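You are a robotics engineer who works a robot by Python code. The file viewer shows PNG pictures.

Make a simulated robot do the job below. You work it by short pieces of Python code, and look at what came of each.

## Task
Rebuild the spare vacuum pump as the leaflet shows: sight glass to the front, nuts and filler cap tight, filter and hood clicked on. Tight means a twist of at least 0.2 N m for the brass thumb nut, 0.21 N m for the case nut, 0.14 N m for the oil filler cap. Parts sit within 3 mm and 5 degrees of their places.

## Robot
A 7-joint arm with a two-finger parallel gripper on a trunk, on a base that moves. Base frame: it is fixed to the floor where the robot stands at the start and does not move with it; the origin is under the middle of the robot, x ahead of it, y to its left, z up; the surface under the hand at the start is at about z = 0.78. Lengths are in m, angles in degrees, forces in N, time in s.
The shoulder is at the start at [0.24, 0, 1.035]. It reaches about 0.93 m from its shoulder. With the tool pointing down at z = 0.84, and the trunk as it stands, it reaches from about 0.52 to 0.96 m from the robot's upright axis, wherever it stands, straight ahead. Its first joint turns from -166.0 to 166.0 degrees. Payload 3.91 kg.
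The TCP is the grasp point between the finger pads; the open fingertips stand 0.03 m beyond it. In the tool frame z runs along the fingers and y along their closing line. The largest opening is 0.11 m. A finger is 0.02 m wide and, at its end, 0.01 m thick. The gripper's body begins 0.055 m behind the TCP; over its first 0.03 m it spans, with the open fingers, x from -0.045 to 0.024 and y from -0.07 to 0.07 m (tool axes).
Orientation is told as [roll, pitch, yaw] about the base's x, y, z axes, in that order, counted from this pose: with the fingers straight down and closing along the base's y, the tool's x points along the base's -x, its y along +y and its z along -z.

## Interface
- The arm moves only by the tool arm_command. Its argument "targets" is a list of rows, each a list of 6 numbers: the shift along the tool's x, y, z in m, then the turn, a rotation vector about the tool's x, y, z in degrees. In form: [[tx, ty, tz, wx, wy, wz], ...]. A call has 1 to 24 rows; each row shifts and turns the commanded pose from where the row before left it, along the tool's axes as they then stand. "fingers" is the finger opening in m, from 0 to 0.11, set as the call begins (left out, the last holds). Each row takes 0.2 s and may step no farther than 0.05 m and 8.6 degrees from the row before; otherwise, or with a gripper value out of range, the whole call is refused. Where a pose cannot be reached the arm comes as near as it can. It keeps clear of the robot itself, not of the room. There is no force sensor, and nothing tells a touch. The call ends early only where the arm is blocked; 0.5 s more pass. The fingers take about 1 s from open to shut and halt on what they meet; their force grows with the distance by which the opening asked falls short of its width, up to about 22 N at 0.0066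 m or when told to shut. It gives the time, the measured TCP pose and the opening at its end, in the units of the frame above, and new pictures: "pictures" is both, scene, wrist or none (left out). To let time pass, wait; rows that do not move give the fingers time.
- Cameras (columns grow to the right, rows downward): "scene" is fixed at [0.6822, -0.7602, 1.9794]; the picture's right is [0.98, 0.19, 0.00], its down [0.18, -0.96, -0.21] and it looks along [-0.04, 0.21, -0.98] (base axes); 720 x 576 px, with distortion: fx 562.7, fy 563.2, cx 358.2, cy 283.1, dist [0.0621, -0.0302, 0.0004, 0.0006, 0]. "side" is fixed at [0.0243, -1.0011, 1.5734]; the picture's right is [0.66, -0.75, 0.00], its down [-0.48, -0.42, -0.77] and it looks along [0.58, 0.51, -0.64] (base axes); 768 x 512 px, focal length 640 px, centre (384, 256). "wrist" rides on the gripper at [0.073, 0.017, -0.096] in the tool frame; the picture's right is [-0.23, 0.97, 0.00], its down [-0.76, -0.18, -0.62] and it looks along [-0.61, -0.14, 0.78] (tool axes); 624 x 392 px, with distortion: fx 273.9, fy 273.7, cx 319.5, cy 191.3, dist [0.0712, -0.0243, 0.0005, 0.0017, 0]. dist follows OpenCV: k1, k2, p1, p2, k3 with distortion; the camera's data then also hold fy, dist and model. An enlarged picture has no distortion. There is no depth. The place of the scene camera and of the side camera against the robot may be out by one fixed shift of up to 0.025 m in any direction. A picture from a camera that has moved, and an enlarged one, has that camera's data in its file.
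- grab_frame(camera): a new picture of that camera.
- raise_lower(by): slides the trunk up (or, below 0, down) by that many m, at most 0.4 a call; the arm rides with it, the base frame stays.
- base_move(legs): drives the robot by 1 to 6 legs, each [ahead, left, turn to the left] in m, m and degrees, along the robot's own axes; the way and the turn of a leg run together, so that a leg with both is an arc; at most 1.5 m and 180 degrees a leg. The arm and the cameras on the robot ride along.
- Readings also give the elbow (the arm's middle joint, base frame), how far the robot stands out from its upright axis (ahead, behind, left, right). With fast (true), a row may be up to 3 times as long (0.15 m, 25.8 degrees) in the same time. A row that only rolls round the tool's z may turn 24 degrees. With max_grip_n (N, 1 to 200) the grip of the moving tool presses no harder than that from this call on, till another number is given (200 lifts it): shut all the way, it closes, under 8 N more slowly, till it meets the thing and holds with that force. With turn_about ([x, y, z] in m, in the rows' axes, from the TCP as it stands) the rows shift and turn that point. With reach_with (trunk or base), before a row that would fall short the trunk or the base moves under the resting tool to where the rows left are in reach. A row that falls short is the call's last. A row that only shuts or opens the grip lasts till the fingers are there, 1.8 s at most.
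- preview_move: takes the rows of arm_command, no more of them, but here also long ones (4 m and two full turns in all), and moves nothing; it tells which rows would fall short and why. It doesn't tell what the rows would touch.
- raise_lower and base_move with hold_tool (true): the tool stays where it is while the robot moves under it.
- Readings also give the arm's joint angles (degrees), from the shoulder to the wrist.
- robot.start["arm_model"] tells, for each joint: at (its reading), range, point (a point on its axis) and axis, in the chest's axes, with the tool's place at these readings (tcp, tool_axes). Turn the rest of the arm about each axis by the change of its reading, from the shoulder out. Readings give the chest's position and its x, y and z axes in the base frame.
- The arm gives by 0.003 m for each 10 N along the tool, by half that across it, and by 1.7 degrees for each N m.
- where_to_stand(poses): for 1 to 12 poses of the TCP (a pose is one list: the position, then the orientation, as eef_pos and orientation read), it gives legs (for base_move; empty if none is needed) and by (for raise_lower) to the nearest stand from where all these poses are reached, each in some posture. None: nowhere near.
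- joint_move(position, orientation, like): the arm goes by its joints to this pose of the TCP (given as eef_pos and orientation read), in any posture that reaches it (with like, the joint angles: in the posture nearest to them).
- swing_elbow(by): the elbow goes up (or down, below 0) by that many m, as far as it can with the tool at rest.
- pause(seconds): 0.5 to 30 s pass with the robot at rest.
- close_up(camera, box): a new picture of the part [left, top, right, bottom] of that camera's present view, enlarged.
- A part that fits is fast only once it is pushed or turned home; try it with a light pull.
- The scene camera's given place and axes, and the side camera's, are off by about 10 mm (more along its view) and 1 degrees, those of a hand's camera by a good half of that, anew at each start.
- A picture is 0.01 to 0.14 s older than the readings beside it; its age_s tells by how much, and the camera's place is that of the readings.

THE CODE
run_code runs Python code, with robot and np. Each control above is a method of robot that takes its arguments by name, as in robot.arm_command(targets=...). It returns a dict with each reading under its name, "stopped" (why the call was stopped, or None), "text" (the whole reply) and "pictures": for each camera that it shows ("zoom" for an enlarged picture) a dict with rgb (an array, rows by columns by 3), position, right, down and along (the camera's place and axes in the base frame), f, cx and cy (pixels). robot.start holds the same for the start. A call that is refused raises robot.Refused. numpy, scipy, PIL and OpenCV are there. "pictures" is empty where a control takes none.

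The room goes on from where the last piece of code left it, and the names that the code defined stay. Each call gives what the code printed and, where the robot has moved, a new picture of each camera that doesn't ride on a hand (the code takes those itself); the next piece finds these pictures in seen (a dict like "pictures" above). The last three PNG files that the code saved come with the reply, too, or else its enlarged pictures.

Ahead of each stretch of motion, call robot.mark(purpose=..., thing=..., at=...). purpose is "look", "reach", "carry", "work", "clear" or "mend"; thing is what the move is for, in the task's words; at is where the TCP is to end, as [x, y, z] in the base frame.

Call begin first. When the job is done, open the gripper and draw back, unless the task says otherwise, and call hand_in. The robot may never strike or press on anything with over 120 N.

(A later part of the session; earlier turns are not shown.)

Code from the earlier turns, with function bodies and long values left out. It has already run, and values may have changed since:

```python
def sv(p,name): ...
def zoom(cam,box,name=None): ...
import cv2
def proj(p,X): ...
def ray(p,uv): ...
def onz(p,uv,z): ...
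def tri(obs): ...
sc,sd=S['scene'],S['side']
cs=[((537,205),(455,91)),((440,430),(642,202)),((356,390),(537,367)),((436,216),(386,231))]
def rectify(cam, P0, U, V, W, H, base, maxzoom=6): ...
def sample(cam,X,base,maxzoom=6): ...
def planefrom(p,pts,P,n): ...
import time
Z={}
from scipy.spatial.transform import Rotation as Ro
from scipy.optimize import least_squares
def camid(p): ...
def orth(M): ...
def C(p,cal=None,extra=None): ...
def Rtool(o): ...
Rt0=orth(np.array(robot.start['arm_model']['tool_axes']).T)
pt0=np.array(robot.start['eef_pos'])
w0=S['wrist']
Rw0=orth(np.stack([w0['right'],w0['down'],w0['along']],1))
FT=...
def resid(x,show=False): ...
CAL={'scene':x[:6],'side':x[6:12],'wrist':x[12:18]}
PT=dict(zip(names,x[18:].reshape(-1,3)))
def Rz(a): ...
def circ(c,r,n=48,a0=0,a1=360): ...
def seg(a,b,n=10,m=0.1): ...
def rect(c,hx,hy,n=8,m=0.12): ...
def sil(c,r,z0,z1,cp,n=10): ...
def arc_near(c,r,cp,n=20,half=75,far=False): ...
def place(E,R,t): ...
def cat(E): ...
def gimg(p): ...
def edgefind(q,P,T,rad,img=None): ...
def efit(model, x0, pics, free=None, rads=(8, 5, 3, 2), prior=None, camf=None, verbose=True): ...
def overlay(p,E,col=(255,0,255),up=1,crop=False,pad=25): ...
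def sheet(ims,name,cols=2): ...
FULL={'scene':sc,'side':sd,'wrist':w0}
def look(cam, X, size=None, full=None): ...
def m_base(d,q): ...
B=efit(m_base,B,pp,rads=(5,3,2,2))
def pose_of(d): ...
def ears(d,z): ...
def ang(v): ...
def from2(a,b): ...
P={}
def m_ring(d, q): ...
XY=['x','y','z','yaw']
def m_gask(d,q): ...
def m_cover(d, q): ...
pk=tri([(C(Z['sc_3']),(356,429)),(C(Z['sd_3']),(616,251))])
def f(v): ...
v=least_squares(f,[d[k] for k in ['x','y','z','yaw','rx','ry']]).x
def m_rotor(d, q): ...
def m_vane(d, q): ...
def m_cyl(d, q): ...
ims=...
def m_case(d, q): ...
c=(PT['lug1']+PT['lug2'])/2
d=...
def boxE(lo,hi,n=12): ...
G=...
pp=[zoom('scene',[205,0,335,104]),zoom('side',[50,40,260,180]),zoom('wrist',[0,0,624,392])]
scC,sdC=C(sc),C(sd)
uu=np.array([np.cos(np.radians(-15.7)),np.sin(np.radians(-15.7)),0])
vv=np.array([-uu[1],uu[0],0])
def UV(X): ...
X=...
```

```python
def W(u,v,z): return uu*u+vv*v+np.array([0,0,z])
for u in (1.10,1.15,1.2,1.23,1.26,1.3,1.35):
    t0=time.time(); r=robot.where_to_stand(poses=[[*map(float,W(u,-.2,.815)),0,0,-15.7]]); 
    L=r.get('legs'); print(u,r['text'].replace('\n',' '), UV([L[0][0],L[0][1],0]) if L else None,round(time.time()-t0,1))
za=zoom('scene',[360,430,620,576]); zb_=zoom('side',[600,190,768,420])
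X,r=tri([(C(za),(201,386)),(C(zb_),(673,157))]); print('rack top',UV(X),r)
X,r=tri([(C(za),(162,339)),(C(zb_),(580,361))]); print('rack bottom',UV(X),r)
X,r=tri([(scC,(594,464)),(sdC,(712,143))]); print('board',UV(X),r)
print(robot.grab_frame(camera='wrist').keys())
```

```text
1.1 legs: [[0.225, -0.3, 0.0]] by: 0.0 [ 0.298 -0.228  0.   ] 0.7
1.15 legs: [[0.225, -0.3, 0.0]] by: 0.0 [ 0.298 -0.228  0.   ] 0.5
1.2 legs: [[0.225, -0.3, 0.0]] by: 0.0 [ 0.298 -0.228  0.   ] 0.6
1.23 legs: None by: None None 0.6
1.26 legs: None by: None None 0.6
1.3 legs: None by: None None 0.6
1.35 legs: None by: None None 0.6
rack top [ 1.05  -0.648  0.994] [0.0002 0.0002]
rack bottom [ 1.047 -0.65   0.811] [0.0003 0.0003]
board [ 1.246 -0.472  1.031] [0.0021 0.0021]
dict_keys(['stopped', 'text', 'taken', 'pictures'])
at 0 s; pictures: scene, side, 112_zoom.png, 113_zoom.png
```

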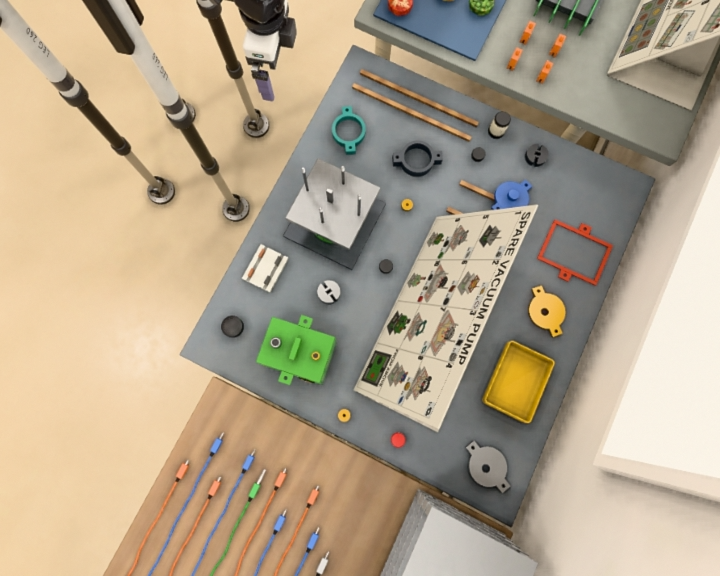

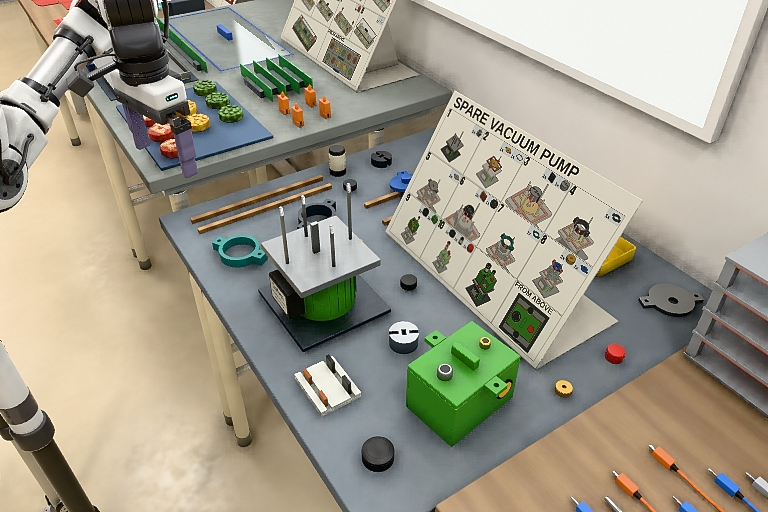

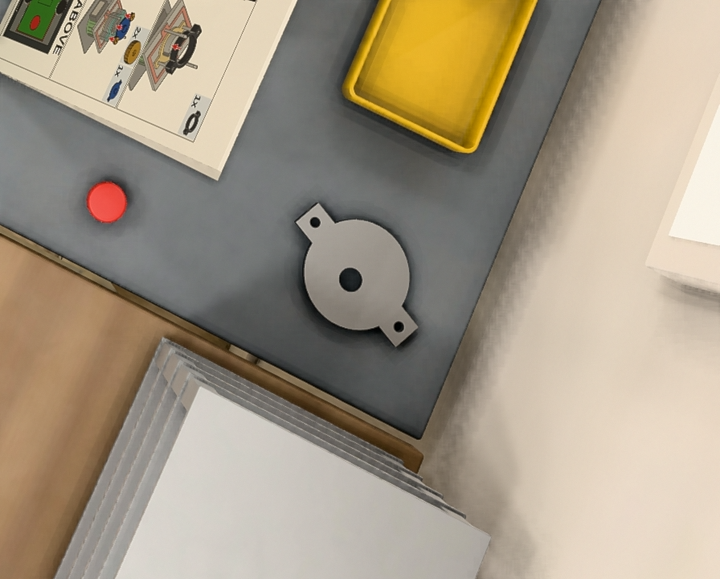

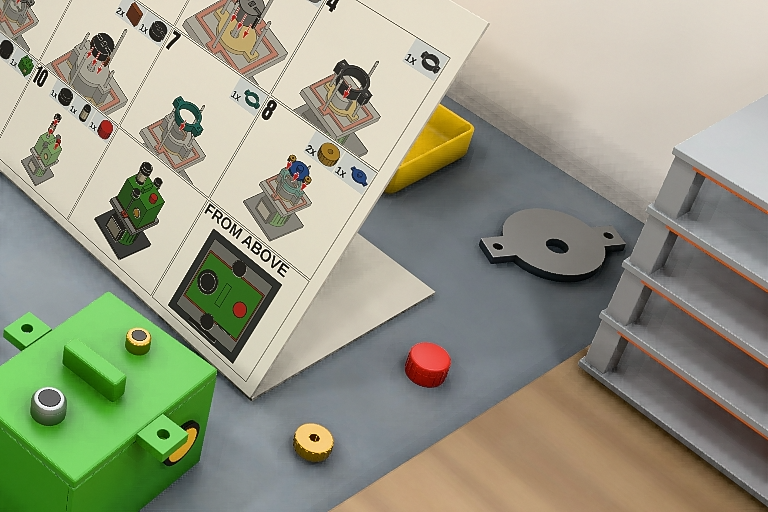

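```python
for u,v,z in ((.9,-.2,1.1),(.95,-.2,1.1),(1.0,-.2,1.1),(1.05,-.2,1.1),(1.1,-.2,1.1),(1.15,-.2,1.1),(1.2,-.2,1.1),(1.0,.05,.82),(1.05,.05,.82),(1.1,.05,.82),(1.15,.05,.82),(1.2,.05,.82),(1.1,-.4,1.1),(1.15,-.4,1.1),(1.15,-.55,1.1),(1.158,-.55,.815)):
    r=robot.where_to_stand(poses=[[*map(float,W(u,v,z)),0,0,-15.7]]); 
    L=r.get('legs'); print(u,v,z,r['text'].replace('\n',' '), UV([L[0][0],L[0][1],0]) if L else None)
```

```text
0.9 -0.2 1.1 legs: [[0.15, -0.15, 0.0]] by: 0.0 [ 0.185 -0.104  0.   ]
0.95 -0.2 1.1 legs: [[0.15, -0.15, 0.0]] by: 0.1 [ 0.185 -0.104  0.   ]
1.0 -0.2 1.1 legs: [[0.225, -0.225, 0.0]] by: 0.0 [ 0.277 -0.156  0.   ]
1.05 -0.2 1.1 legs: [[0.225, -0.225, 0.0]] by: 0.1 [ 0.277 -0.156  0.   ]
1.1 -0.2 1.1 legs: [[0.225, -0.3, 0.0]] by: 0.1 [ 0.298 -0.228  0.   ]
1.15 -0.2 1.1 legs: [[0.225, -0.3, 0.0]] by: 0.1 [ 0.298 -0.228  0.   ]
1.2 -0.2 1.1 legs: [[0.225, -0.3, 0.0], [0.0, 0.0, -15.0]] by: 0.1 [ 0.298 -0.228  0.   ]
1.0 0.05 0.82 legs: [[0.15, -0.15, 0.0]] by: 0.0 [ 0.185 -0.104  0.   ]
1.05 0.05 0.82 legs: [[0.225, -0.225, 0.0]] by: 0.0 [ 0.277 -0.156  0.   ]
1.1 0.05 0.82 legs: [[0.225, -0.225, 0.0]] by: 0.0 [ 0.277 -0.156  0.   ]
1.15 0.05 0.82 legs: [[0.225, -0.225, 0.0]] by: 0.0 [ 0.277 -0.156  0.   ]
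1.2 0.05 0.82 legs: None by: None None
1.1 -0.4 1.1 legs: [[0.225, -0.3, 0.0], [0.0, 0.0, -15.0]] by: 0.1 [ 0.298 -0.228  0.   ]
1.15 -0.4 1.1 legs: [[0.225, -0.3, 0.0], [0.0, 0.0, -15.0]] by: 0.1 [ 0.298 -0.228  0.   ]
1.15 -0.55 1.1 legs: [[0.075, -0.975, 0.0]] by: 0.1 [ 0.336 -0.918  0.   ]
1.158 -0.55 0.815 legs: [[0.225, -0.3, 0.0], [0.0, 0.0, -30.0]] by: 0.0 [ 0.298 -0.228  0.   ]
at 0 s; pictures: scene, side
```

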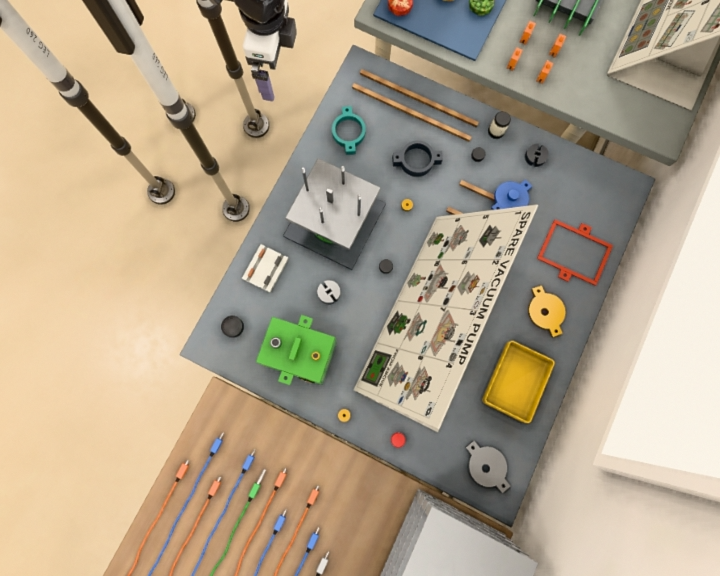

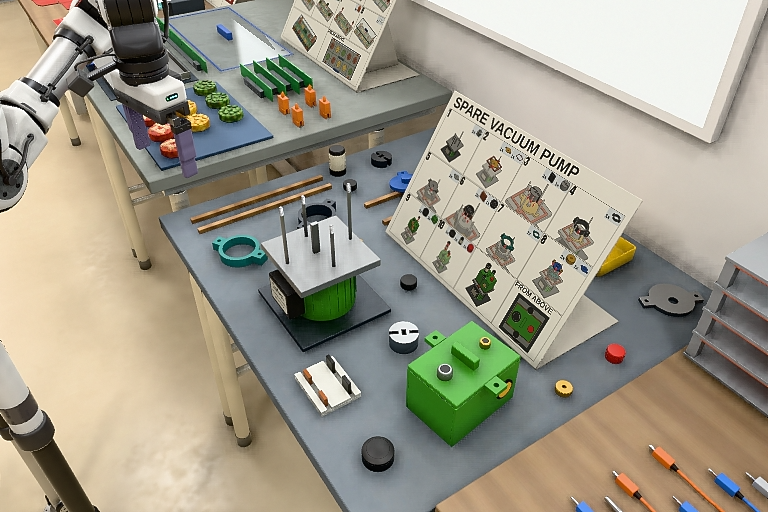

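```python
AM=robot.start['arm_model']; JA=np.array(AM['axis'],float); JA/=np.linalg.norm(JA,axis=1,keepdims=True); JP=np.array(AM['point']); J0=np.array(AM['at']); JR=np.array(AM['range'])
def fk(q,chest,head):
    R=Rz(head); t=np.array(chest,float); pts=[]
    for i in range(7):
        pts.append(R@JP[i]+t); Ri=Ro.from_rotvec(JA[i]*np.radians(q[i]-J0[i])).as_matrix()
        t=t+R@(JP[i]-Ri@JP[i]); R=R@Ri
    return R@np.array(AM['tcp'])+t,R@Rt0,np.array(pts)
def chest_of(u,v,head,z): return W(u,v,z)+Rz(head)@np.array([.1402,0,0])
def ik(p,R,chest,head,q0,up=0.,):
    def f(q):
        a,b,pts=fk(q,chest,head)
        return np.r_[(a-p)*1000,Ro.from_matrix(b@R.T).as_rotvec()*300,(q-q0)*.003,up*(1.6-pts[3][2])]
    s=least_squares(f,np.clip(q0,JR[:,0]+.1,JR[:,1]-.1),bounds=(JR[:,0],JR[:,1])); return s.x,np.linalg.norm(s.fun[:6])
def segdist(a,b,c,d):
    t=np.linspace(0,1,60)[:,None]; A=a+(b-a)*t; e=d-c; s=np.clip((A-c)@e/(e@e),0,1)[:,None]; D=np.linalg.norm(A-(c+s*e),axis=1); return D.min(),t[D.argmin(),0]
LT=(W(.998,-.115,1.043),W(1.003,-.535,1.043))
for nm,psi,stands in (('brass',-14.5,[(.29,-.2,-15.7),(.27,-.18,-15.7),(.25,-.18,-15.7)]),('gasket',-15.3,[(.29,-.2,-15.7),(.27,-.17,-10)]),('grey',4.2,[(.29,-.24,-15.7),(.29,-.25,-25),(.28,-.27,-30),(.25,-.32,-30)])):
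    for st in stands:
        ch=chest_of(*st,1.165); p=np.array([P[nm]['x'],P[nm]['y'],.812]); q,e=ik(p,Rtool([0,0,psi]),ch,st[2],J0,up=10)
        a,b,pts=fk(q,ch,st[2]); print(nm,st,q.round(0),round(e,1),'elbow',UV(pts[3]),'clear',np.round(segdist(pts[5],pts[3],*LT),3))
for uv in ((243,441),(229,420),(143,263)): print('leg',UV(onz(sdC,uv,0.0)[0]))
for uv in ((178,8),(391,22),(412,20)): print('leg',UV(onz(C(w0),uv,0.0)[0]))
print(robot.preview_move(targets=[[-.1,0,-.05,0,0,0],[-.1,0.1,0,0,0,20]]))
```

```text
brass (0.29, -0.2, -15.7) [-18. 106. 147.  70.  44.  49. 154.] 0.0 elbow [ 0.872 -0.107  1.236] clear [0.071 0.373]
brass (0.27, -0.18, -15.7) [-15. 103. 147.  63.  42.  52. 155.] 0.0 elbow [ 0.86  -0.107  1.22 ] clear [0.063 0.39 ]
brass (0.25, -0.18, -15.7) [-13. 101. 147.  55.  41.  55. 159.] 0.1 elbow [ 0.845 -0.118  1.202] clear [0.054 0.39 ]
gasket (0.29, -0.2, -15.7) [-30. 103. 147.  63.  42.  52. 172.] 0.0 elbow [ 0.849 -0.038  1.219] clear [0.091 0.373]
gasket (0.27, -0.17, -10) [-18. 102. 147.  59.  42.  54. 168.] 0.1 elbow [ 0.844 -0.018  1.21 ] clear [0.094 0.373]
grey (0.29, -0.24, -15.7) [ 18.  90. 147.  29.  37.  66. 125.] 0.2 elbow [ 0.866 -0.371  1.136] clear [0.035 0.492]
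grey (0.29, -0.25, -25) [  2.  95. 147.  42.  38.  61. 125.] 0.1 elbow [ 0.878 -0.377  1.168] clear [0.051 0.475]
grey (0.28, -0.27, -30) [ -7.  95. 147.  42.  38.  61. 128.] 0.1 elbow [ 0.869 -0.394  1.17 ] clear [0.05  0.458]
grey (0.25, -0.32, -30) [ -9.  91. 147.  32.  37.  65. 136.] 0.1 elbow [ 0.84  -0.431  1.145] clear [0.034 0.441]
leg [0.544 0.144 0.   ]
leg [0.539 0.232 0.   ]
leg [0.543 1.067 0.   ]
leg [ 0.545 -0.6    0.   ]
leg [0.555 0.157 0.   ]
leg [0.547 0.231 0.   ]
{'stopped': None, 'text': 'every row is in reach', 'every row is in reach': '', 'pictures': {}}
at 0 s; pictures: scene, side
```

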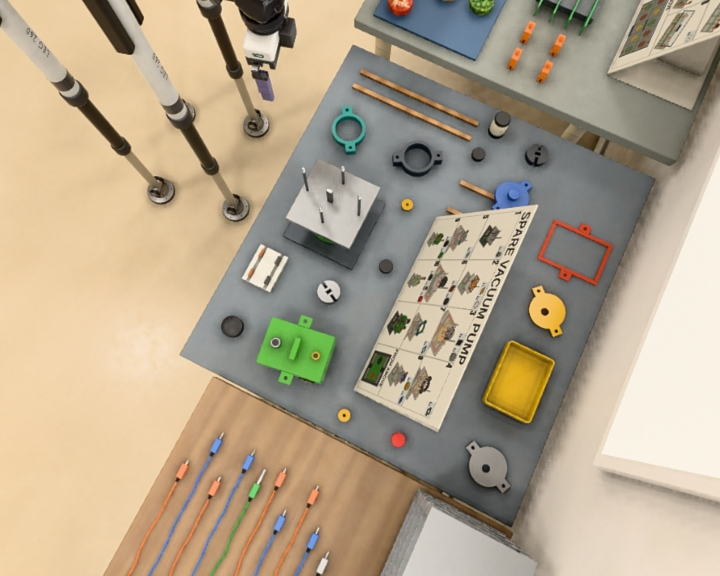

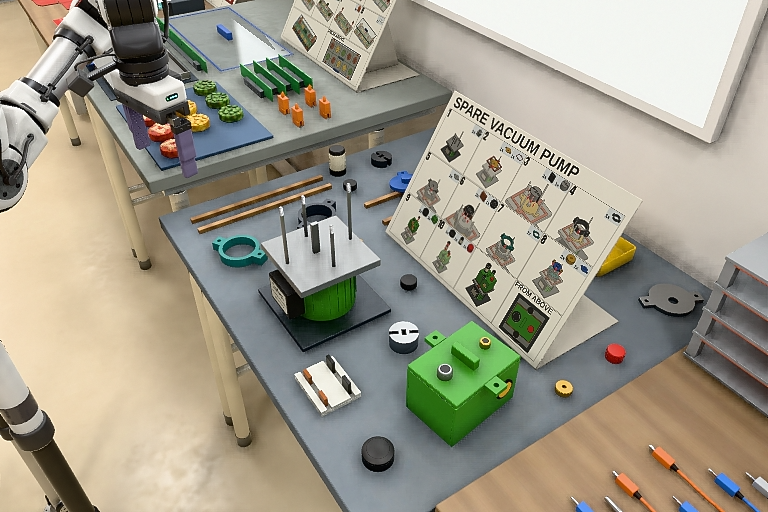

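```python
LOG=[]; ST={}
def upd(r,tag=''):
    ST.clear(); ST.update({k:v for k,v in r.items() if k!='pictures'})
    w=robot.grab_frame(camera='wrist')['pictures']['wrist']; C(w); ST['w']=w; FULL['wrist']=w
    ST['p']=np.array(r['eef_pos']); ST['R']=Rtool(r['orientation']); LOG.append(dict(ST,tag=tag))
    print(f"t={r['time_s']} p={r['eef_pos']} uv={UV(ST['p'])} o={r['orientation']} gap={r['finger_gap']} q={r['joint angles']} elbow={UV(r['elbow'])} stop={r['stopped']}")
    return r
def status(): 
    b=ST['robot x, y, heading']; print('base',UV([b[0],b[1],0]),b[2],'chest',ST['chest position'],ST['trunk travel left (down, up)'],ST['stands out'])
def drive(u,v,head,**kw):
    b=ST['robot x, y, heading']; h0=ang(ST['chest axes'][0]) ; d=Rz(-h0)@(W(u,v,0)-[b[0],b[1],0]); th=head-h0
    if abs(th)<0.7: th=0
    else: d=Rz(-th/2)@d*(np.radians(th/2)/np.sin(np.radians(th/2)))
    r=upd(robot.base_move(legs=[[float(d[0]),float(d[1]),float(th)]],**kw),'drive'); status(); return r
def rows_from(p0,R0,poses):
    rows=[]
    for p,R in poses:
        rows.append([*map(float,R0.T@(p-p0)),*map(float,np.degrees(Ro.from_matrix(R0.T@R).as_rotvec()))]); p0,R0=p,R
    return rows
def plan(p0,R0,wps,v=.22,w=38,blend=.06,vend=None,dend=.03,acc=.55):
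    # wps: list of (point, rotation or None); corners rounded, the turn spread along the way
    pts=[np.array(p0,float)]+[np.array(a[0],float) for a in wps]; dense=[pts[0]]; idx=[0]
    def line(a,b): 
        n=max(2,int(np.linalg.norm(b-a)/.001)); return list(a+(b-a)*np.linspace(0,1,n+1)[1:,None])
    for i in range(1,len(pts)):
        if i<len(pts)-1:
            a,b,c=pts[i-1],pts[i],pts[i+1]; la,lc=np.linalg.norm(b-a),np.linalg.norm(c-b); bl=wps[i-1][2] if len(wps[i-1])>2 else blend
            s=b+(a-b)/la*min(bl,la*(.5 if i>1 else .9)); e=b+(c-b)/lc*min(bl,lc*(.5 if i<len(pts)-2 else .9))
            dense+=line(dense[-1],s); t=np.linspace(0,1,61)[1:,None]; idx.append(len(dense)+29); dense+=list((1-t)**2*s+2*t*(1-t)*b+t*t*e)
        else: 
            l=line(dense[-1],pts[i]); dense+=l if len(l)>60 else list(dense[-1]+(pts[i]-dense[-1])*np.linspace(0,1,61)[1:,None]); idx.append(len(dense)-1)
    D=np.array(dense); ds=np.linalg.norm(np.diff(D,axis=0),axis=1)+1e-9; s=np.r_[0,np.cumsum(ds)]
    Rs=np.zeros((len(D),3,3)); Rs[:]=R0; i0=0; Ra=R0
    for a,i1 in zip(wps,idx[1:]):
        if a[1] is None: continue
        rv=Ro.from_matrix(a[1]@Ra.T).as_rotvec(); f=(s[i0:i1+1]-s[i0])/(s[i1]-s[i0]); f=.5*f+.5*f*f*(3-2*f)
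        Rs[i0:i1+1]=Ro.from_rotvec(f[:,None]*rv).as_matrix()@Ra; Rs[i1:]=a[1]; i0=i1; Ra=a[1]
    dth=np.degrees(Ro.from_matrix(np.einsum('nij,nkj->nik',Rs[1:],Rs[:-1])).magnitude())
    sm=(s[1:]+s[:-1])/2; vl=np.minimum(v,np.minimum(np.sqrt(2*acc*sm),np.sqrt(2*acc*(s[-1]-sm)))+.01)
    if vend: vl=np.minimum(vl,np.sqrt(vend**2+2*acc*.5*np.maximum(0,s[-1]-sm-dend)))
    T=np.r_[0,np.cumsum(np.maximum(ds/vl,dth/w))]; n=max(1,int(np.ceil(T[-1]/.2-1e-6)))
    out=[]
    for t in np.linspace(0,T[-1],n+1)[1:]:
        k=min(np.searchsorted(T,t),len(T)-1); f=(t-T[k-1])/(T[k]-T[k-1])
        out.append((D[k-1]+(D[k]-D[k-1])*f,Ro.from_rotvec(f*Ro.from_matrix(Rs[k]@Rs[k-1].T).as_rotvec()).as_matrix()@Rs[k-1]))
    return out
def send(rows,tag='',**kw):
    n=int(np.ceil(len(rows)/24)); k=int(np.ceil(len(rows)/n))
    for i in range(0,len(rows),k):
        r=robot.arm_command(targets=rows[i:i+k],**kw)
        if r['stopped']: print(r['text']); break
    return upd(r,tag)
def go(wps,tag='',fingers=None,grip=None,dry=False,frm=None,**kw):
    p0,R0=frm or (ST['p'],ST['R']); poses=plan(p0,R0,wps,**kw); rows=rows_from(p0,R0,poses)
    pv=robot.preview_move(targets=rows if len(rows)<=24 else rows_from(p0,R0,[poses[int(i)] for i in np.linspace(0,len(poses)-1,24)]))['text']
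    if dry or 'every row' not in pv: print(len(rows),'rows:',pv); return None
    a={}
    if fingers is not None: a['fingers']=fingers
    if grip is not None: a['max_grip_n']=grip
    print(len(rows),'rows'); return send(rows,tag,**a)
def mark(purpose,thing,at): robot.mark(purpose=purpose,thing=thing,at=[round(float(a),4) for a in at])
def Y(psi): return Rtool([0,0,psi])
def xyz(d): return np.array([d['x'],d['y'],d['z']])
upd(robot.start,'start')
for st in [(.295,-.2,-15.7),(.295,-.18,-10),(.29,-.17,-8),(.295,-.18,-15.7)]:
  for nm,psi in (('brass',75.5),('gasket',-15.3)):
    ch=chest_of(*st,1.165); p=np.array([P[nm]['x'],P[nm]['y'],.812]); q,e=ik(p,Rtool([0,0,psi]),ch,st[2],J0,up=10)
    a,b,pts=fk(q,ch,st[2]); print(nm,st,q.round(0),round(e,1),'elbow',UV(pts[3]),'clear',np.round(segdist(pts[5],pts[3],*LT),3))
mark('reach','brass plate',[P['brass']['x'],P['brass']['y'],.812])
upd(robot.raise_lower(by=0.13),'raise'); status()
drive(.29,-.19,-12);
```

```text
t=0.0 p=[0.4297, -0.218, 1.0881] uv=[ 0.473 -0.094  1.088] o=[0.0, 0.1, 0.0] gap=0.1101 q=[-22.9, 110.3, 52.4, 126.5, 50.2, 104.6, 64.1] elbow=[0.505 0.25  1.179] stop=None
brass (0.295, -0.2, -15.7) [-19. 107. 147.  71.  45.  48.  64.] 0.0 elbow [ 0.876 -0.105  1.239] clear [0.073 0.373]
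gasket (0.295, -0.2, -15.7) [-31. 104. 147.  64.  43.  51. 171.] 0.0 elbow [ 0.852 -0.035  1.223] clear [0.093 0.373]
brass (0.295, -0.18, -10) [ -9. 106. 147.  70.  44.  48.  60.] 0.0 elbow [ 0.882 -0.087  1.237] clear [0.073 0.373]
gasket (0.295, -0.18, -10) [-22. 105. 147.  67.  43.  50. 166.] 0.0 elbow [ 0.859 -0.01   1.229] clear [0.102 0.356]
brass (0.29, -0.17, -8) [ -4. 105. 147.  68.  44.  49.  59.] 0.0 elbow [ 0.879 -0.082  1.232] clear [0.071 0.373]
gasket (0.29, -0.17, -8) [-18. 105. 147.  66.  43.  50. 165.] 0.0 elbow [ 0.858 -0.003  1.227] clear [0.103 0.356]
brass (0.295, -0.18, -15.7) [-17. 107. 147.  71.  45.  48.  62.] 0.0 elbow [ 0.879 -0.096  1.239] clear [0.073 0.373]
gasket (0.295, -0.18, -15.7) [-29. 105. 147.  66.  43.  50. 169.] 0.0 elbow [ 0.855 -0.023  1.227] clear [0.098 0.356]
t=2.2 p=[0.431, -0.2169, 1.2184] uv=[ 0.474 -0.092  1.218] o=[0.0, 0.1, 0.0] gap=0.1101 q=[-23.0, 110.5, 52.3, 126.4, 50.1, 104.7, 64.2] elbow=[0.504 0.25  1.308] stop=None
base [-0.001 -0.     0.   ] 0.3 chest [0.1402, 0.0003, 1.1628] [-0.68, 0.002] [0.632, 0.34, 0.34, 0.34]
t=4.9 p=[0.6046, -0.5578, 1.2179] uv=[ 0.733 -0.373  1.218] o=[0.0, 0.0, -11.8] gap=0.1101 q=[-23.0, 110.5, 52.3, 126.4, 50.1, 104.7, 64.2] elbow=[ 0.836 -0.045  1.311] stop=None
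base [ 0.289 -0.188  0.   ] -11.8 chest [0.3655, -0.2856, 1.1636] [-0.679, 0.004] [0.632, 0.34, 0.34, 0.34]
at 5 s; pictures: scene, side
```

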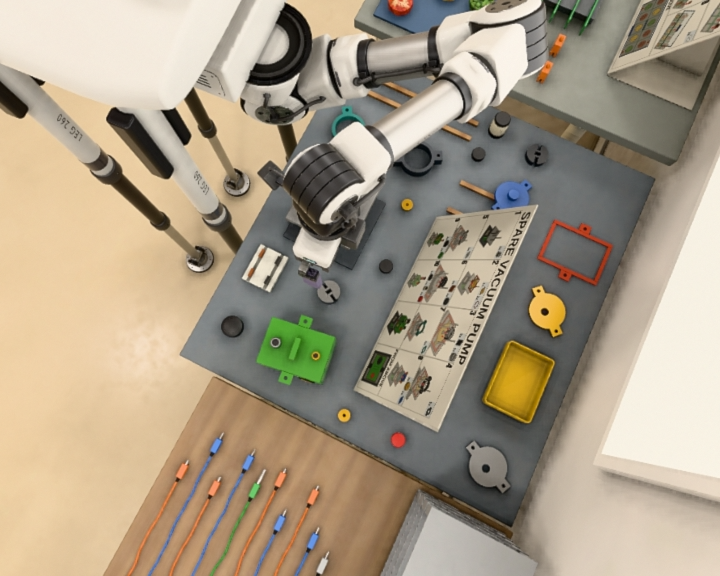

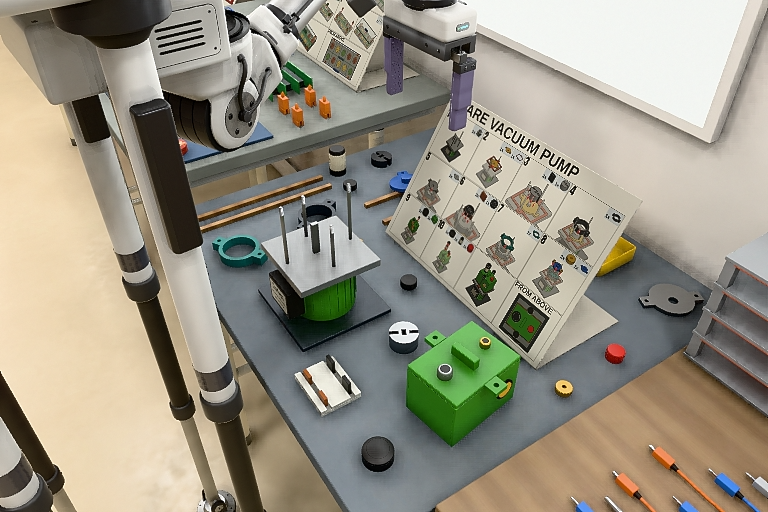

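```python
for l in LOG:
    w=l['w']; print(l['tag'],l['R'].T@(w['position']-l['p']),np.degrees(Ro.from_matrix((l['R'].T@w['R0'])@(Rt0.T@Rw0).T).as_rotvec()))
sv(ST['w'],'a1.png')
CP=[]   # calibration pictures: (object, picture, log index)
pb=look('wrist',[.563,-.39,.95],.2); pr=look('wrist',xyz(P['rot1'])); pc=look('wrist',xyz(P['case']),.2)
pf=look('side',ST['p'],.16)
def fingE(gap):
    E=[]
    for s in (1,-1): E+=boxE([-.01,s*gap/2,.01],[.01,s*(gap/2+.01),.03],6)
    return E
sheet([overlay(pb,lambda q:m_base(B,q)),overlay(pr,lambda q:m_rotor(P['rot1'],q)),overlay(pc,lambda q:m_case(P['case'],q)),overlay(pf,place(fingE(.11),ST['R'],ST['p']))],'a2.png')
```

```text
start [ 0.0732  0.0186 -0.0971] [ 0.0114 -0.1458  0.0401]
raise [ 0.0738  0.017  -0.0949] [ 0.026  -0.046   0.1195]
drive [ 0.0735  0.0177 -0.0968] [-0.0225 -0.0449  0.0781]
at 5 s; pictures: a1.png, a2.png
```

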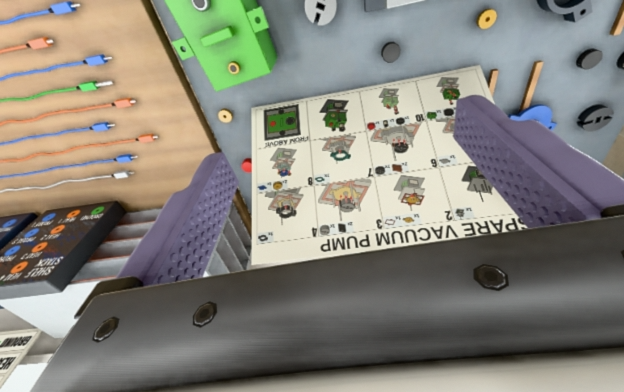

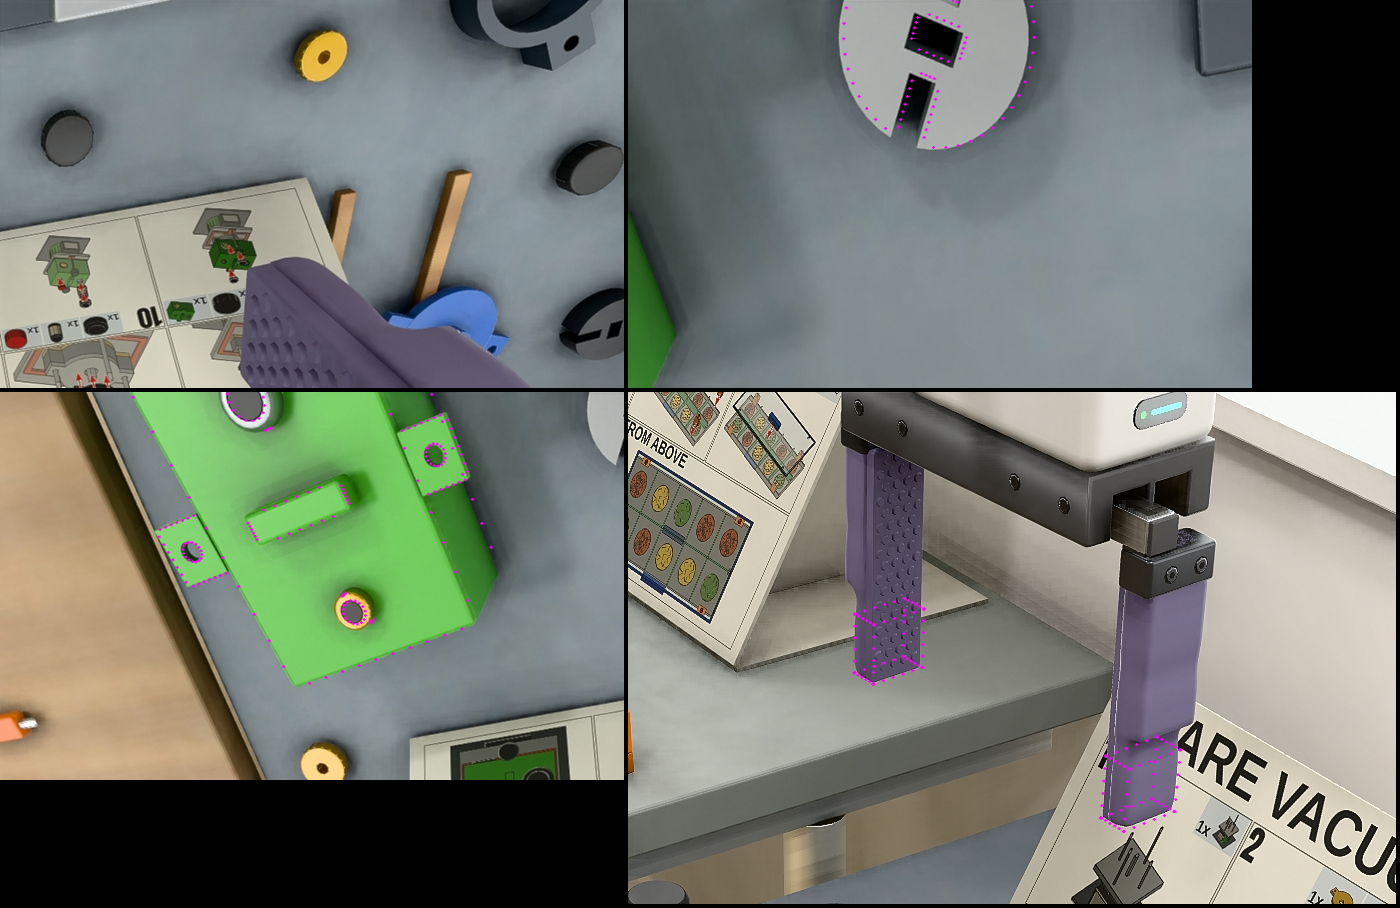

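```python
for l in LOG: print(l['p'],l['w']['position'],l['w']['along'],l['w']['right'])
MOD={'teal':m_ring,'black':m_ring,'grey':m_ring,'brass':m_ring,'gasket':m_gask,'rot1':m_rotor,'rot2':m_rotor,'case':m_case,'blue':m_cover,'pump':m_base}
P['pump']=B
def addcal(nm,cam,size=None):
    X=xyz(P[nm])+([0,0,.05] if nm=='pump' else 0); p=look(cam,X,size); C(p); p['li']=len(LOG)-1; CP.append((nm,p)); return p
ims=[]
for nm,cam,s in (('rot1','wrist',None),('case','wrist',.16),('rot2','wrist',None),('black','wrist',None),('rot1','side',None),('case','side',.21),('rot2','side',None),('grey','side',None),('pump','side',.17),('teal','side',None),('rot2','scene',None),('case','scene',.2),('grey','scene',None),('brass','scene',None),('gasket','scene',.2),('rot1','scene',None)):
    p=addcal(nm,cam,s)
for nm,k in (('pump','sc_base'),('teal','sc_2'),('black','sc_2'),('teal','w0_a'),('black','w0_b'),('pump','w0_c'),('case','w0_c')):
    p=Z[k]; C(p); p['li']=0
    if k!='w0_c' or nm=='case': CP.append((nm,p))
Rg=Y(75.5); pg=xyz(P['brass']); 
top=np.array([pg[0],pg[1],1.0])
go([(W(1.0,-.29,1.16),None),(np.array([pg[0],pg[1],1.12]),Rg),(top,None)],dry=True)
```

```text
[ 0.4297 -0.218   1.0881] [ 0.3567 -0.1994  1.1853] [ 0.6082 -0.1413 -0.7811] [0.2269 0.9739 0.0004]
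[ 0.431  -0.2169  1.2184] [ 0.3574 -0.1999  1.3134] [ 0.6066 -0.1424 -0.7821] [ 0.2282  0.9736 -0.0002]
[ 0.6046 -0.5578  1.2179] [ 0.5363 -0.5255  1.3147] [ 0.5663 -0.2626 -0.7812] [0.4219 0.9067 0.001 ]
17 rows: every row is in reach
at 5 s; pictures: scene, side, 165_zoom.png, 166_zoom.png, 167_zoom.png
```

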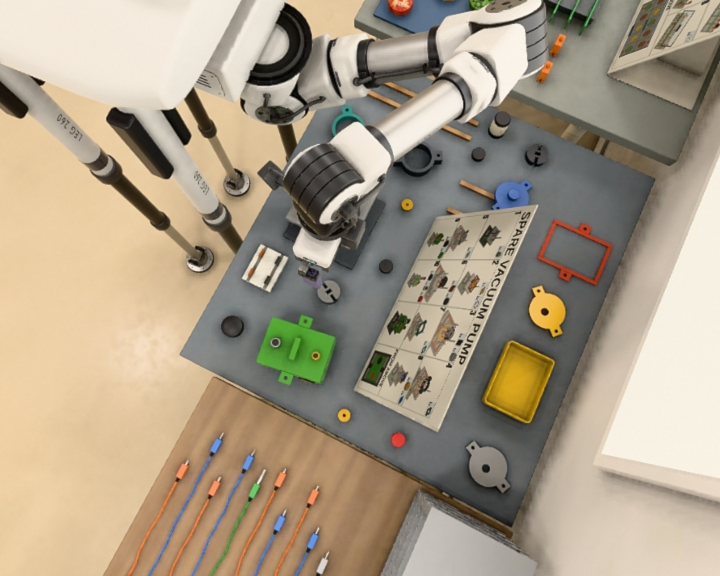

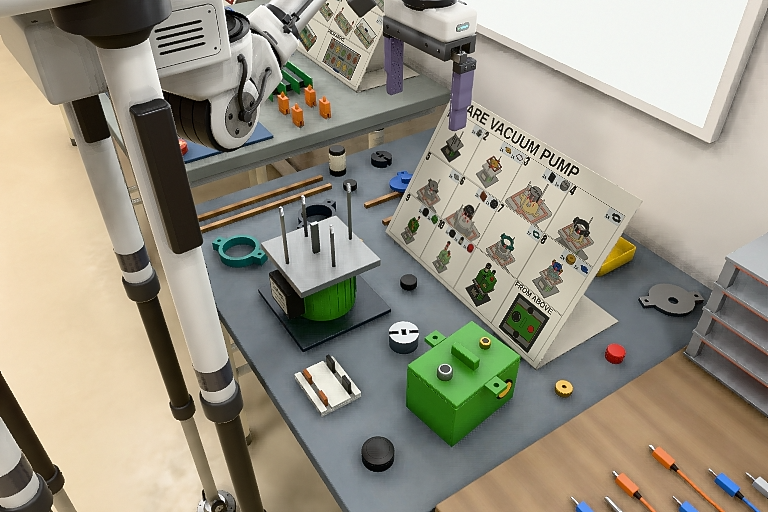

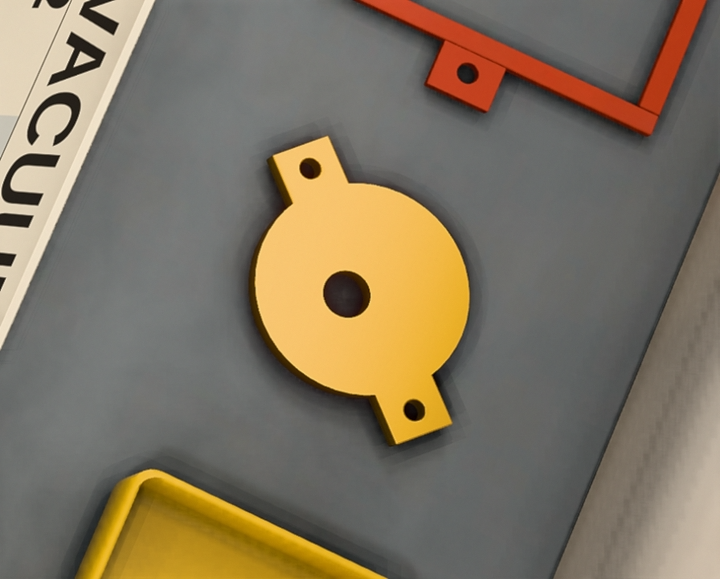

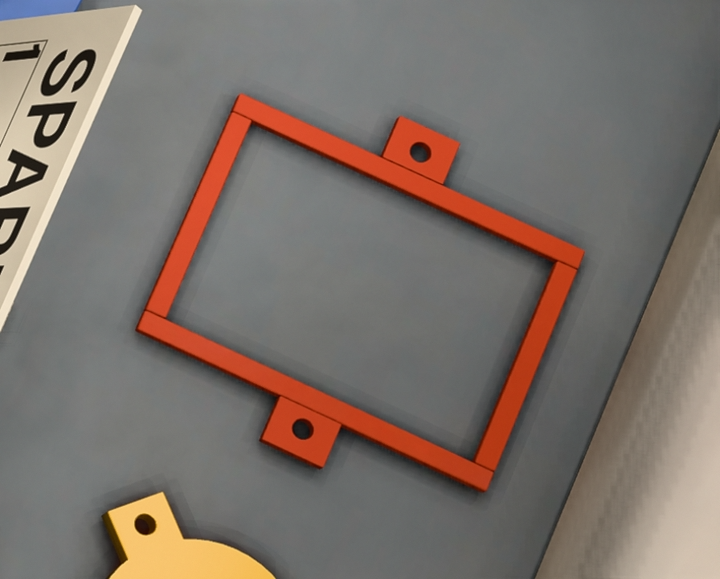

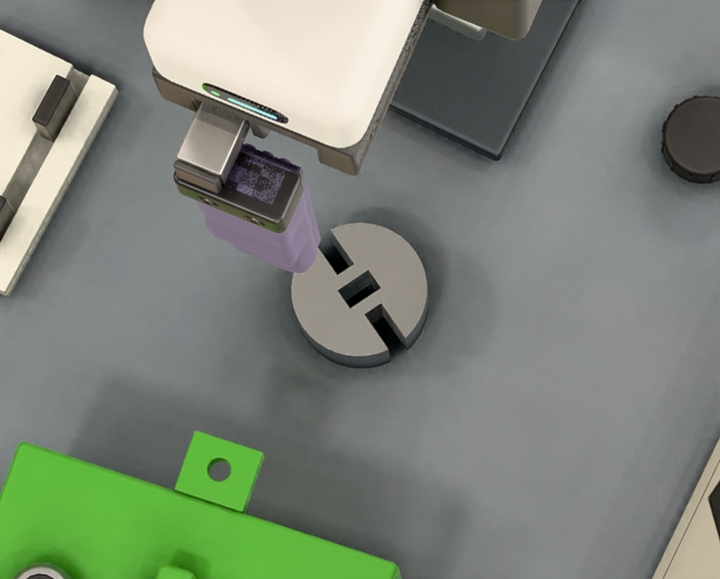

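```python
top=np.array([pg[0],pg[1],.97])
mark('reach','brass plate',top)
go([(W(1.0,-.28,1.15),None),(np.array([pg[0],pg[1],1.11]),Rg),(top,None)],'above brass',fingers=.092); status()
pw=addcal('brass','wrist',.14); pw2=addcal('gasket','wrist',.17)
sheet([overlay(pw,lambda q:m_ring(P['brass'],q)),overlay(pw2,lambda q:m_gask(P['gasket'],q))],'a1.png')
```

```text
17 rows
t=8.8 p=[1.0449, -0.5066, 0.9688] uv=[ 1.143 -0.205  0.969] o=[0.1, 0.0, 75.4] gap=0.0921 q=[-29.9, 94.7, 94.5, 74.4, 84.1, 87.1, 48.6] elbow=[ 0.844 -0.001  1.189] stop=None
base [ 0.289 -0.188  0.   ] -11.8 chest [0.3649, -0.2854, 1.162] [-0.679, 0.004] [0.912, 0.34, 0.34, 0.34]
at 9 s; pictures: scene, side, a1.png
```

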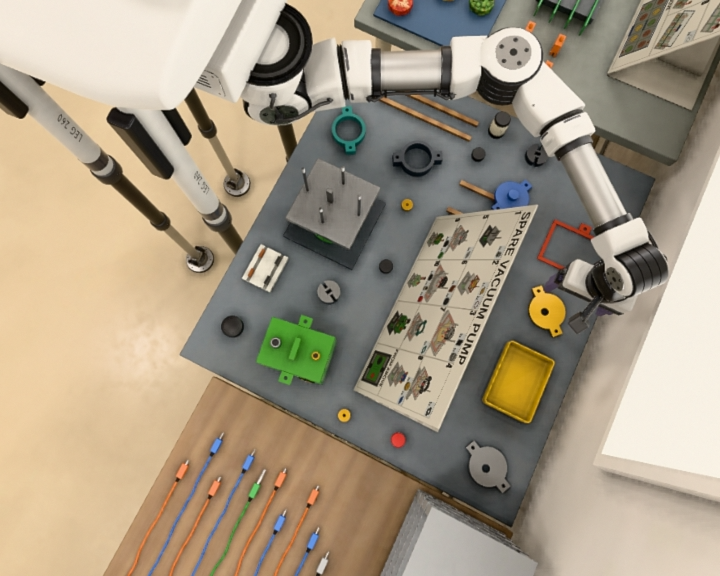

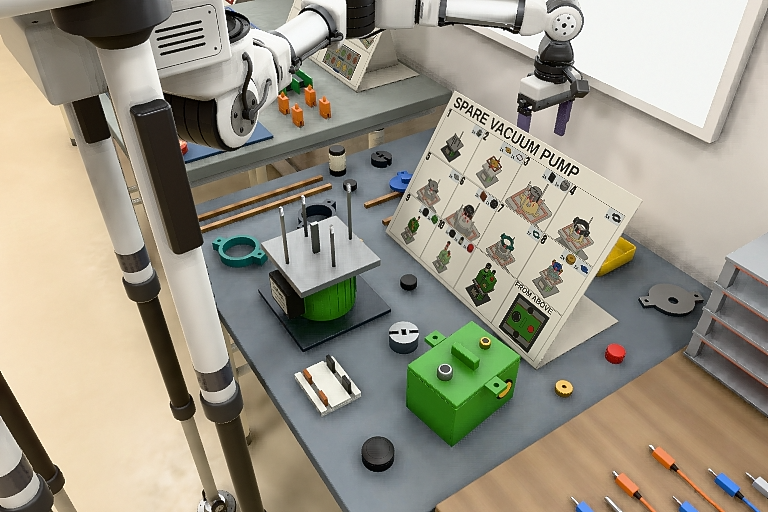

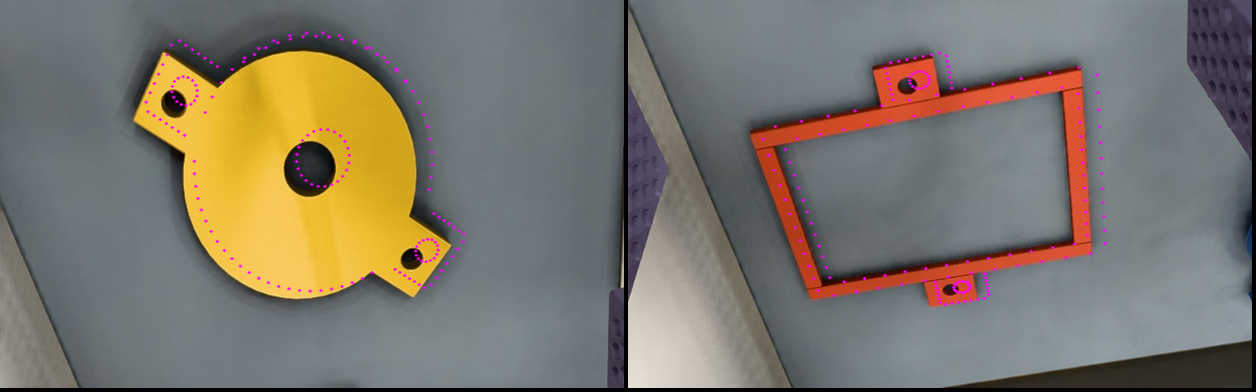

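```python
def pose_any(nm,d):
    if nm=='pump': return Rz(d['yaw']),np.array([d['x'],d['y'],d['z']])
    return pose_of(d)
def extract(nm,p,rads=(20,12,6,3,2)):
    d0=P[nm]; mod=MOD[nm]
    def camf(pp_,d): return C(pp_,extra=np.r_[d['cx'],d['cy'],d['cz'],np.radians([d['rx_'],d['ry_'],d['rz_']])])
    q=C(p); big=p['id']=='wrist'
    d=efit(lambda d,q:mod(d0,q),dict(cx=0,cy=0,cz=0,rx_=0,ry_=0,rz_=0),[p],rads=rads if big else (5,3,2),camf=camf,prior=dict(cx=.003,cy=.003,cz=.003,rx_=.3,ry_=.3,rz_=.3),verbose=False)
    q=camf(p,d); X,T=cat(mod(d0,q)); m,nr,w=edgefind(q,X,T,2.5); e=((proj(q,X)-m)*nr).sum(1); k=(w>.5)&(np.abs(e)<1.2)
    R,t=pose_any(nm,d0); p.setdefault('E',{})[nm]=((X[k]-t)@R/d0.get('sc',1),m[k],nr[k]); return k.sum(),len(k)
MOUNT_T=np.array([.0733,.0174,-.0962]); MOUNT_R=Ro.from_matrix(np.array([l['R'].T@l['w']['R0'] for l in LOG])).mean().as_matrix()
def toolfromcam(w,extra=None):
    R=w['R0']@MOUNT_R.T; pos=w['position']
    if extra is not None: R=Ro.from_rotvec(extra[3:]).as_matrix()@R; pos=pos+extra[:3]
    return pos-R@MOUNT_T,R
FP=[(a,b,t,w,0) for a,b,t,w in FT]
HT={'teal':.01785,'black':.02575,'grey':.00778,'brass':.00778,'rot1':.0255,'rot2':.01745,'case':.09174}
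def calib(show=True):
    global CAL,ZT,SCL,EX
    for nm,p in CP:
        if nm not in p.get('E',{}): n_=extract(nm,p); 
    obs=sorted({nm for nm,p in CP}); stops=sorted({p['li'] for nm,p in CP if p['id']=='wrist'}|{f[4] for f in FP})
    x0=np.r_[CAL['scene'],CAL['side'],CAL['wrist'],.781,1.0,np.concatenate([[P[o]['x'],P[o]['y'],P[o]['z'],np.radians(P[o]['yaw'])] for o in obs]),np.zeros(6*len(stops))]
    def un(x):
        cal={'scene':x[:6],'side':x[6:12],'wrist':x[12:18]}; O=dict(zip(obs,x[20:20+4*len(obs)].reshape(-1,4))); ex=dict(zip(stops,x[20+4*len(obs):].reshape(-1,6))); return cal,x[18],x[19],O,ex
    def rs(x,show=False):
        cal,zt,s,O,ex=un(x); r=[]; info=[]
        for nm,p in CP:
            X,m,nr=p['E'][nm]
            if len(X)<15: continue
            q=C(p,cal,ex[p['li']] if p['id']=='wrist' else None); o=O[nm]; c_,s_=np.cos(o[3]),np.sin(o[3])
            e=((proj(q,s*X@np.array([[c_,s_,0],[-s_,c_,0],[0,0,1]])+o[:3])-m)*nr).sum(1); r.append(e/.4*np.sqrt(12/len(e))); info.append(f"{nm}/{p['id'][:2]}{p['li']}:{np.sqrt((e**2).mean()):.2f}")
        for a,b,t,w,li in FP:
            p=Z[a]; C(p); q=C(p,cal,ex[li] if p['id']=='wrist' else None); pt,Rt=toolfromcam(LOG[li]['w'],ex[li]); X=pt+Rt@np.array(t)
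            e=(proj(q,X)[0]-np.array(b)-.5)*np.linalg.norm(X-q['position'])/q['f']*1000; r.append(e*w/.5); info.append(f'{a}:{e.round(1)}')
        for o in obs:
            if o in HT: r.append([(O[o][2]-s*HT[o]-zt)/.0002])
        if 'gasket' in O: r.append([(O['gasket'][2]-.003-zt)/.002])
        for li in stops:
            pt,Rt=toolfromcam(LOG[li]['w'],ex[li]); r+=[ex[li][:3]/.0006,ex[li][3:]/np.radians(.07),(pt-LOG[li]['p'])/.0006,Ro.from_matrix(Rt@LOG[li]['R'].T).as_rotvec()/np.radians(.08)]
        for k,s_ in (('scene',1),('side',1),('wrist',.55)): r+=[cal[k][:3]/(0.015 if s_==1 else .007),cal[k][3:]/np.radians(s_)]
        if show: print(' '.join(info))
        return np.concatenate(r)
    so=least_squares(rs,x0,x_scale=1e-3,loss='soft_l1',f_scale=2); rs(so.x,show)
    CAL,ZT,SCL,O,EX=un(so.x); print('cost',round(so.cost,1),'zt',round(ZT,4),'scale',round(SCL,4))
    for k in CAL: print(k,CAL[k][:3]*1000,np.degrees(CAL[k][3:]))
    for li in EX: print(li,(EX[li][:3]*1000).round(2),np.degrees(EX[li][3:]).round(3))
    return O
t0=time.time(); O=calib(); print(time.time()-t0)
for o in O: print(o,O[o][:3],(O[o][:3]-xyz(P[o]))*1000,np.degrees(O[o][3])-P[o]['yaw'])
```

```text
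rot1/wr2:0.11 case/wr2:0.46 rot2/wr2:0.16 black/wr2:0.25 rot1/si2:0.12 case/si2:0.44 rot2/si2:0.19 grey/si2:0.43 pump/si2:0.28 teal/si2:0.28 rot2/sc2:0.12 case/sc2:0.36 grey/sc2:0.33 brass/sc2:1.36 gasket/sc2:0.84 rot1/sc2:0.12 pump/sc0:0.30 teal/sc0:0.28 black/sc0:0.31 teal/wr0:0.24 black/wr0:0.25 case/wr0:0.48 brass/wr3:1.17 gasket/wr3:2.22 f_w1:[ 0.1 -0.3] f_w1:[0.4 0.1] f_w2:[-0.6  0.2] f_w2:[-0.7  0.6] f_sd:[-0.5  0. ] f_sd:[ 0.4 -0.2] f_sd:[ 0.7 -0. ] f_sd:[-0.5  0.6] f_sc:[-1.1 -1. ] f_sc:[-1.2 -0.4]
cost 438.6 zt 0.7774 scale 1.0061
scene [-2.6447  8.1513 -2.4094] [-0.289   0.3786 -0.3693]
side [ 0.6714 15.8774 13.139 ] [ 0.3052 -0.0267 -0.2955]
wrist [-7.7591  1.6533  9.6722] [-0.3135 -0.196   0.2094]
0 [-0.19 -0.64 -1.65] [0.1   0.137 0.054]
2 [ 0.43 -0.05  0.17] [0.051 0.019 0.151]
3 [-2.71 -0.19  0.21] [ 0.099 -0.477 -1.513]
4.403629779815674
black [ 0.7189 -0.2151  0.8032] [ 2.0458  3.0265 -2.6835] 0.16465109421102397
brass [ 1.0513 -0.5031  0.785 ] [ 5.4102  2.6871 -3.9528] -0.8164735670991945
case [ 0.55   -0.6928  0.8696] [ 2.5131 -0.436  -3.3799] 0.1544853608366452
gasket [ 1.0935 -0.3619  0.7852] [2.9805 2.2038 1.1511] -0.07974105401314091
grey [ 0.9714 -0.8416  0.7853] [ 5.6444  0.3365 -4.0853] 0.18193158027269618
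pump [ 0.5645 -0.3901  0.8957] [ 1.5572  1.0538 -2.4801] 0.18222547674283085
rot1 [ 0.5851 -0.5546  0.8033] [ 2.3916  0.6342 -3.4883] 0.1427394564546276
rot2 [ 0.9821 -0.1544  0.7951] [ 3.1858  4.1039 -2.081 ] 0.1299165193256302
teal [ 0.5534 -0.1755  0.7955] [ 0.9785  2.6549 -2.5829] 0.16081897539580048
at 9 s; pictures: none, as the robot has not moved
```

```python
def showE(nm,p):
    im_=np.ascontiguousarray(p['rgb']).copy()
    for u,v in p['E'][nm][1]: cv2.circle(im_,(int((u-.5)*16),int((v-.5)*16)),18,(0,255,0),-1,cv2.LINE_AA,4)
    return im_
sheet([showE('brass',pw),showE('gasket',pw2)],'a1.png')
```

```text
at 9 s; pictures: a1.png
```

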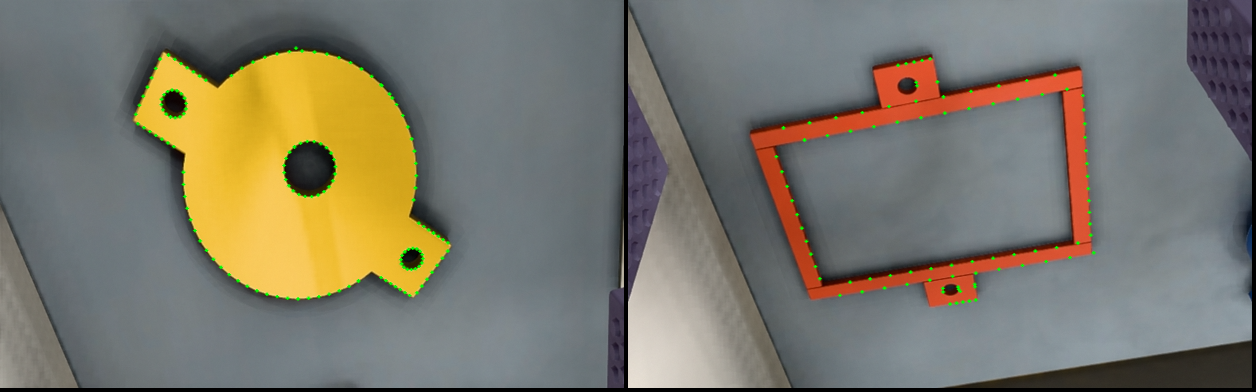

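```python
def applyO(O):
    for o in O: P[o].update(x=float(O[o][0]),y=float(O[o][1]),z=float(O[o][2]),yaw=float(np.degrees(O[o][3])))
CP=[c for c in CP if c[1] is not pw2]
O=calib(False); applyO(O)
del pw2['E']; print(extract('gasket',pw2,rads=(8,5,3,2))); CP.append(('gasket',pw2))
O=calib(); applyO(O)
for o in O: print(o,O[o][:3],np.degrees(O[o][3]).round(2))
sheet([overlay(pw,lambda q:m_ring(P['brass'],q)),showE('gasket',pw2)],'a1.png')
```

```text
cost 85.5 zt 0.7785 scale 1.0041
scene [-4.0465  8.2562 -0.7355] [-0.2586  0.4071 -0.2667]
side [-1.0572 15.5279 14.3794] [ 0.305   0.0389 -0.2198]
wrist [-8.2057  2.1519  9.7977] [-0.145  -0.0926  0.266 ]
0 [-0.13 -0.66 -1.02] [ 0.017  0.048 -0.038]
2 [ 0.15  0.06 -0.1 ] [-0.03  -0.011  0.028]
3 [-0.57 -0.49  0.14] [ 0.006 -0.004 -0.003]
(np.int64(170), 170)
rot1/wr2:0.13 case/wr2:0.46 rot2/wr2:0.15 black/wr2:0.25 rot1/si2:0.13 case/si2:0.45 rot2/si2:0.19 grey/si2:0.43 pump/si2:0.30 teal/si2:0.28 rot2/sc2:0.11 case/sc2:0.35 grey/sc2:0.30 brass/sc2:0.25 gasket/sc2:0.24 rot1/sc2:0.11 pump/sc0:0.31 teal/sc0:0.28 black/sc0:0.29 teal/wr0:0.26 black/wr0:0.23 case/wr0:0.46 brass/wr3:0.28 gasket/wr3:0.21 f_w1:[ 0.2 -0.4] f_w1:[0.5 0. ] f_w2:[-0.4  0. ] f_w2:[-0.6  0.4] f_sd:[-0.4 -0.1] f_sd:[ 0.5 -0.3] f_sd:[ 0.9 -0.2] f_sd:[-0.3  0.4] f_sc:[-1.2 -1. ] f_sc:[-1.1 -0.3]
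cost 88.4 zt 0.7786 scale 1.004
scene [-4.2422  8.3932 -0.6446] [-0.2506  0.4142 -0.2554]
side [-1.1928 15.5261 14.4308] [ 0.3064  0.0449 -0.2109]
wrist [-8.2547  2.2107  9.8033] [-0.1272 -0.0755  0.2635]
0 [-0.11 -0.64 -0.95] [ 0.01   0.038 -0.058]
2 [ 0.13  0.06 -0.12] [-0.037 -0.016  0.005]
3 [-0.53 -0.48  0.1 ] [-0.005  0.013  0.042]
black [ 0.7185 -0.2157  0.8044] -76.66
brass [ 1.0491 -0.5037  0.7864] 30.61
case [ 0.5489 -0.6921  0.8705] 82.77
gasket [ 1.0937 -0.3615  0.782 ] 74.71
grey [ 0.969  -0.8414  0.7864] 49.25
pump [ 0.564  -0.3902  0.8966] -15.57
rot1 [ 0.5842 -0.5542  0.8044] 45.46
rot2 [ 0.9813 -0.1557  0.7961] -6.24
teal [ 0.5534 -0.1759  0.7966] 15.84
at 9 s; pictures: a1.png
```

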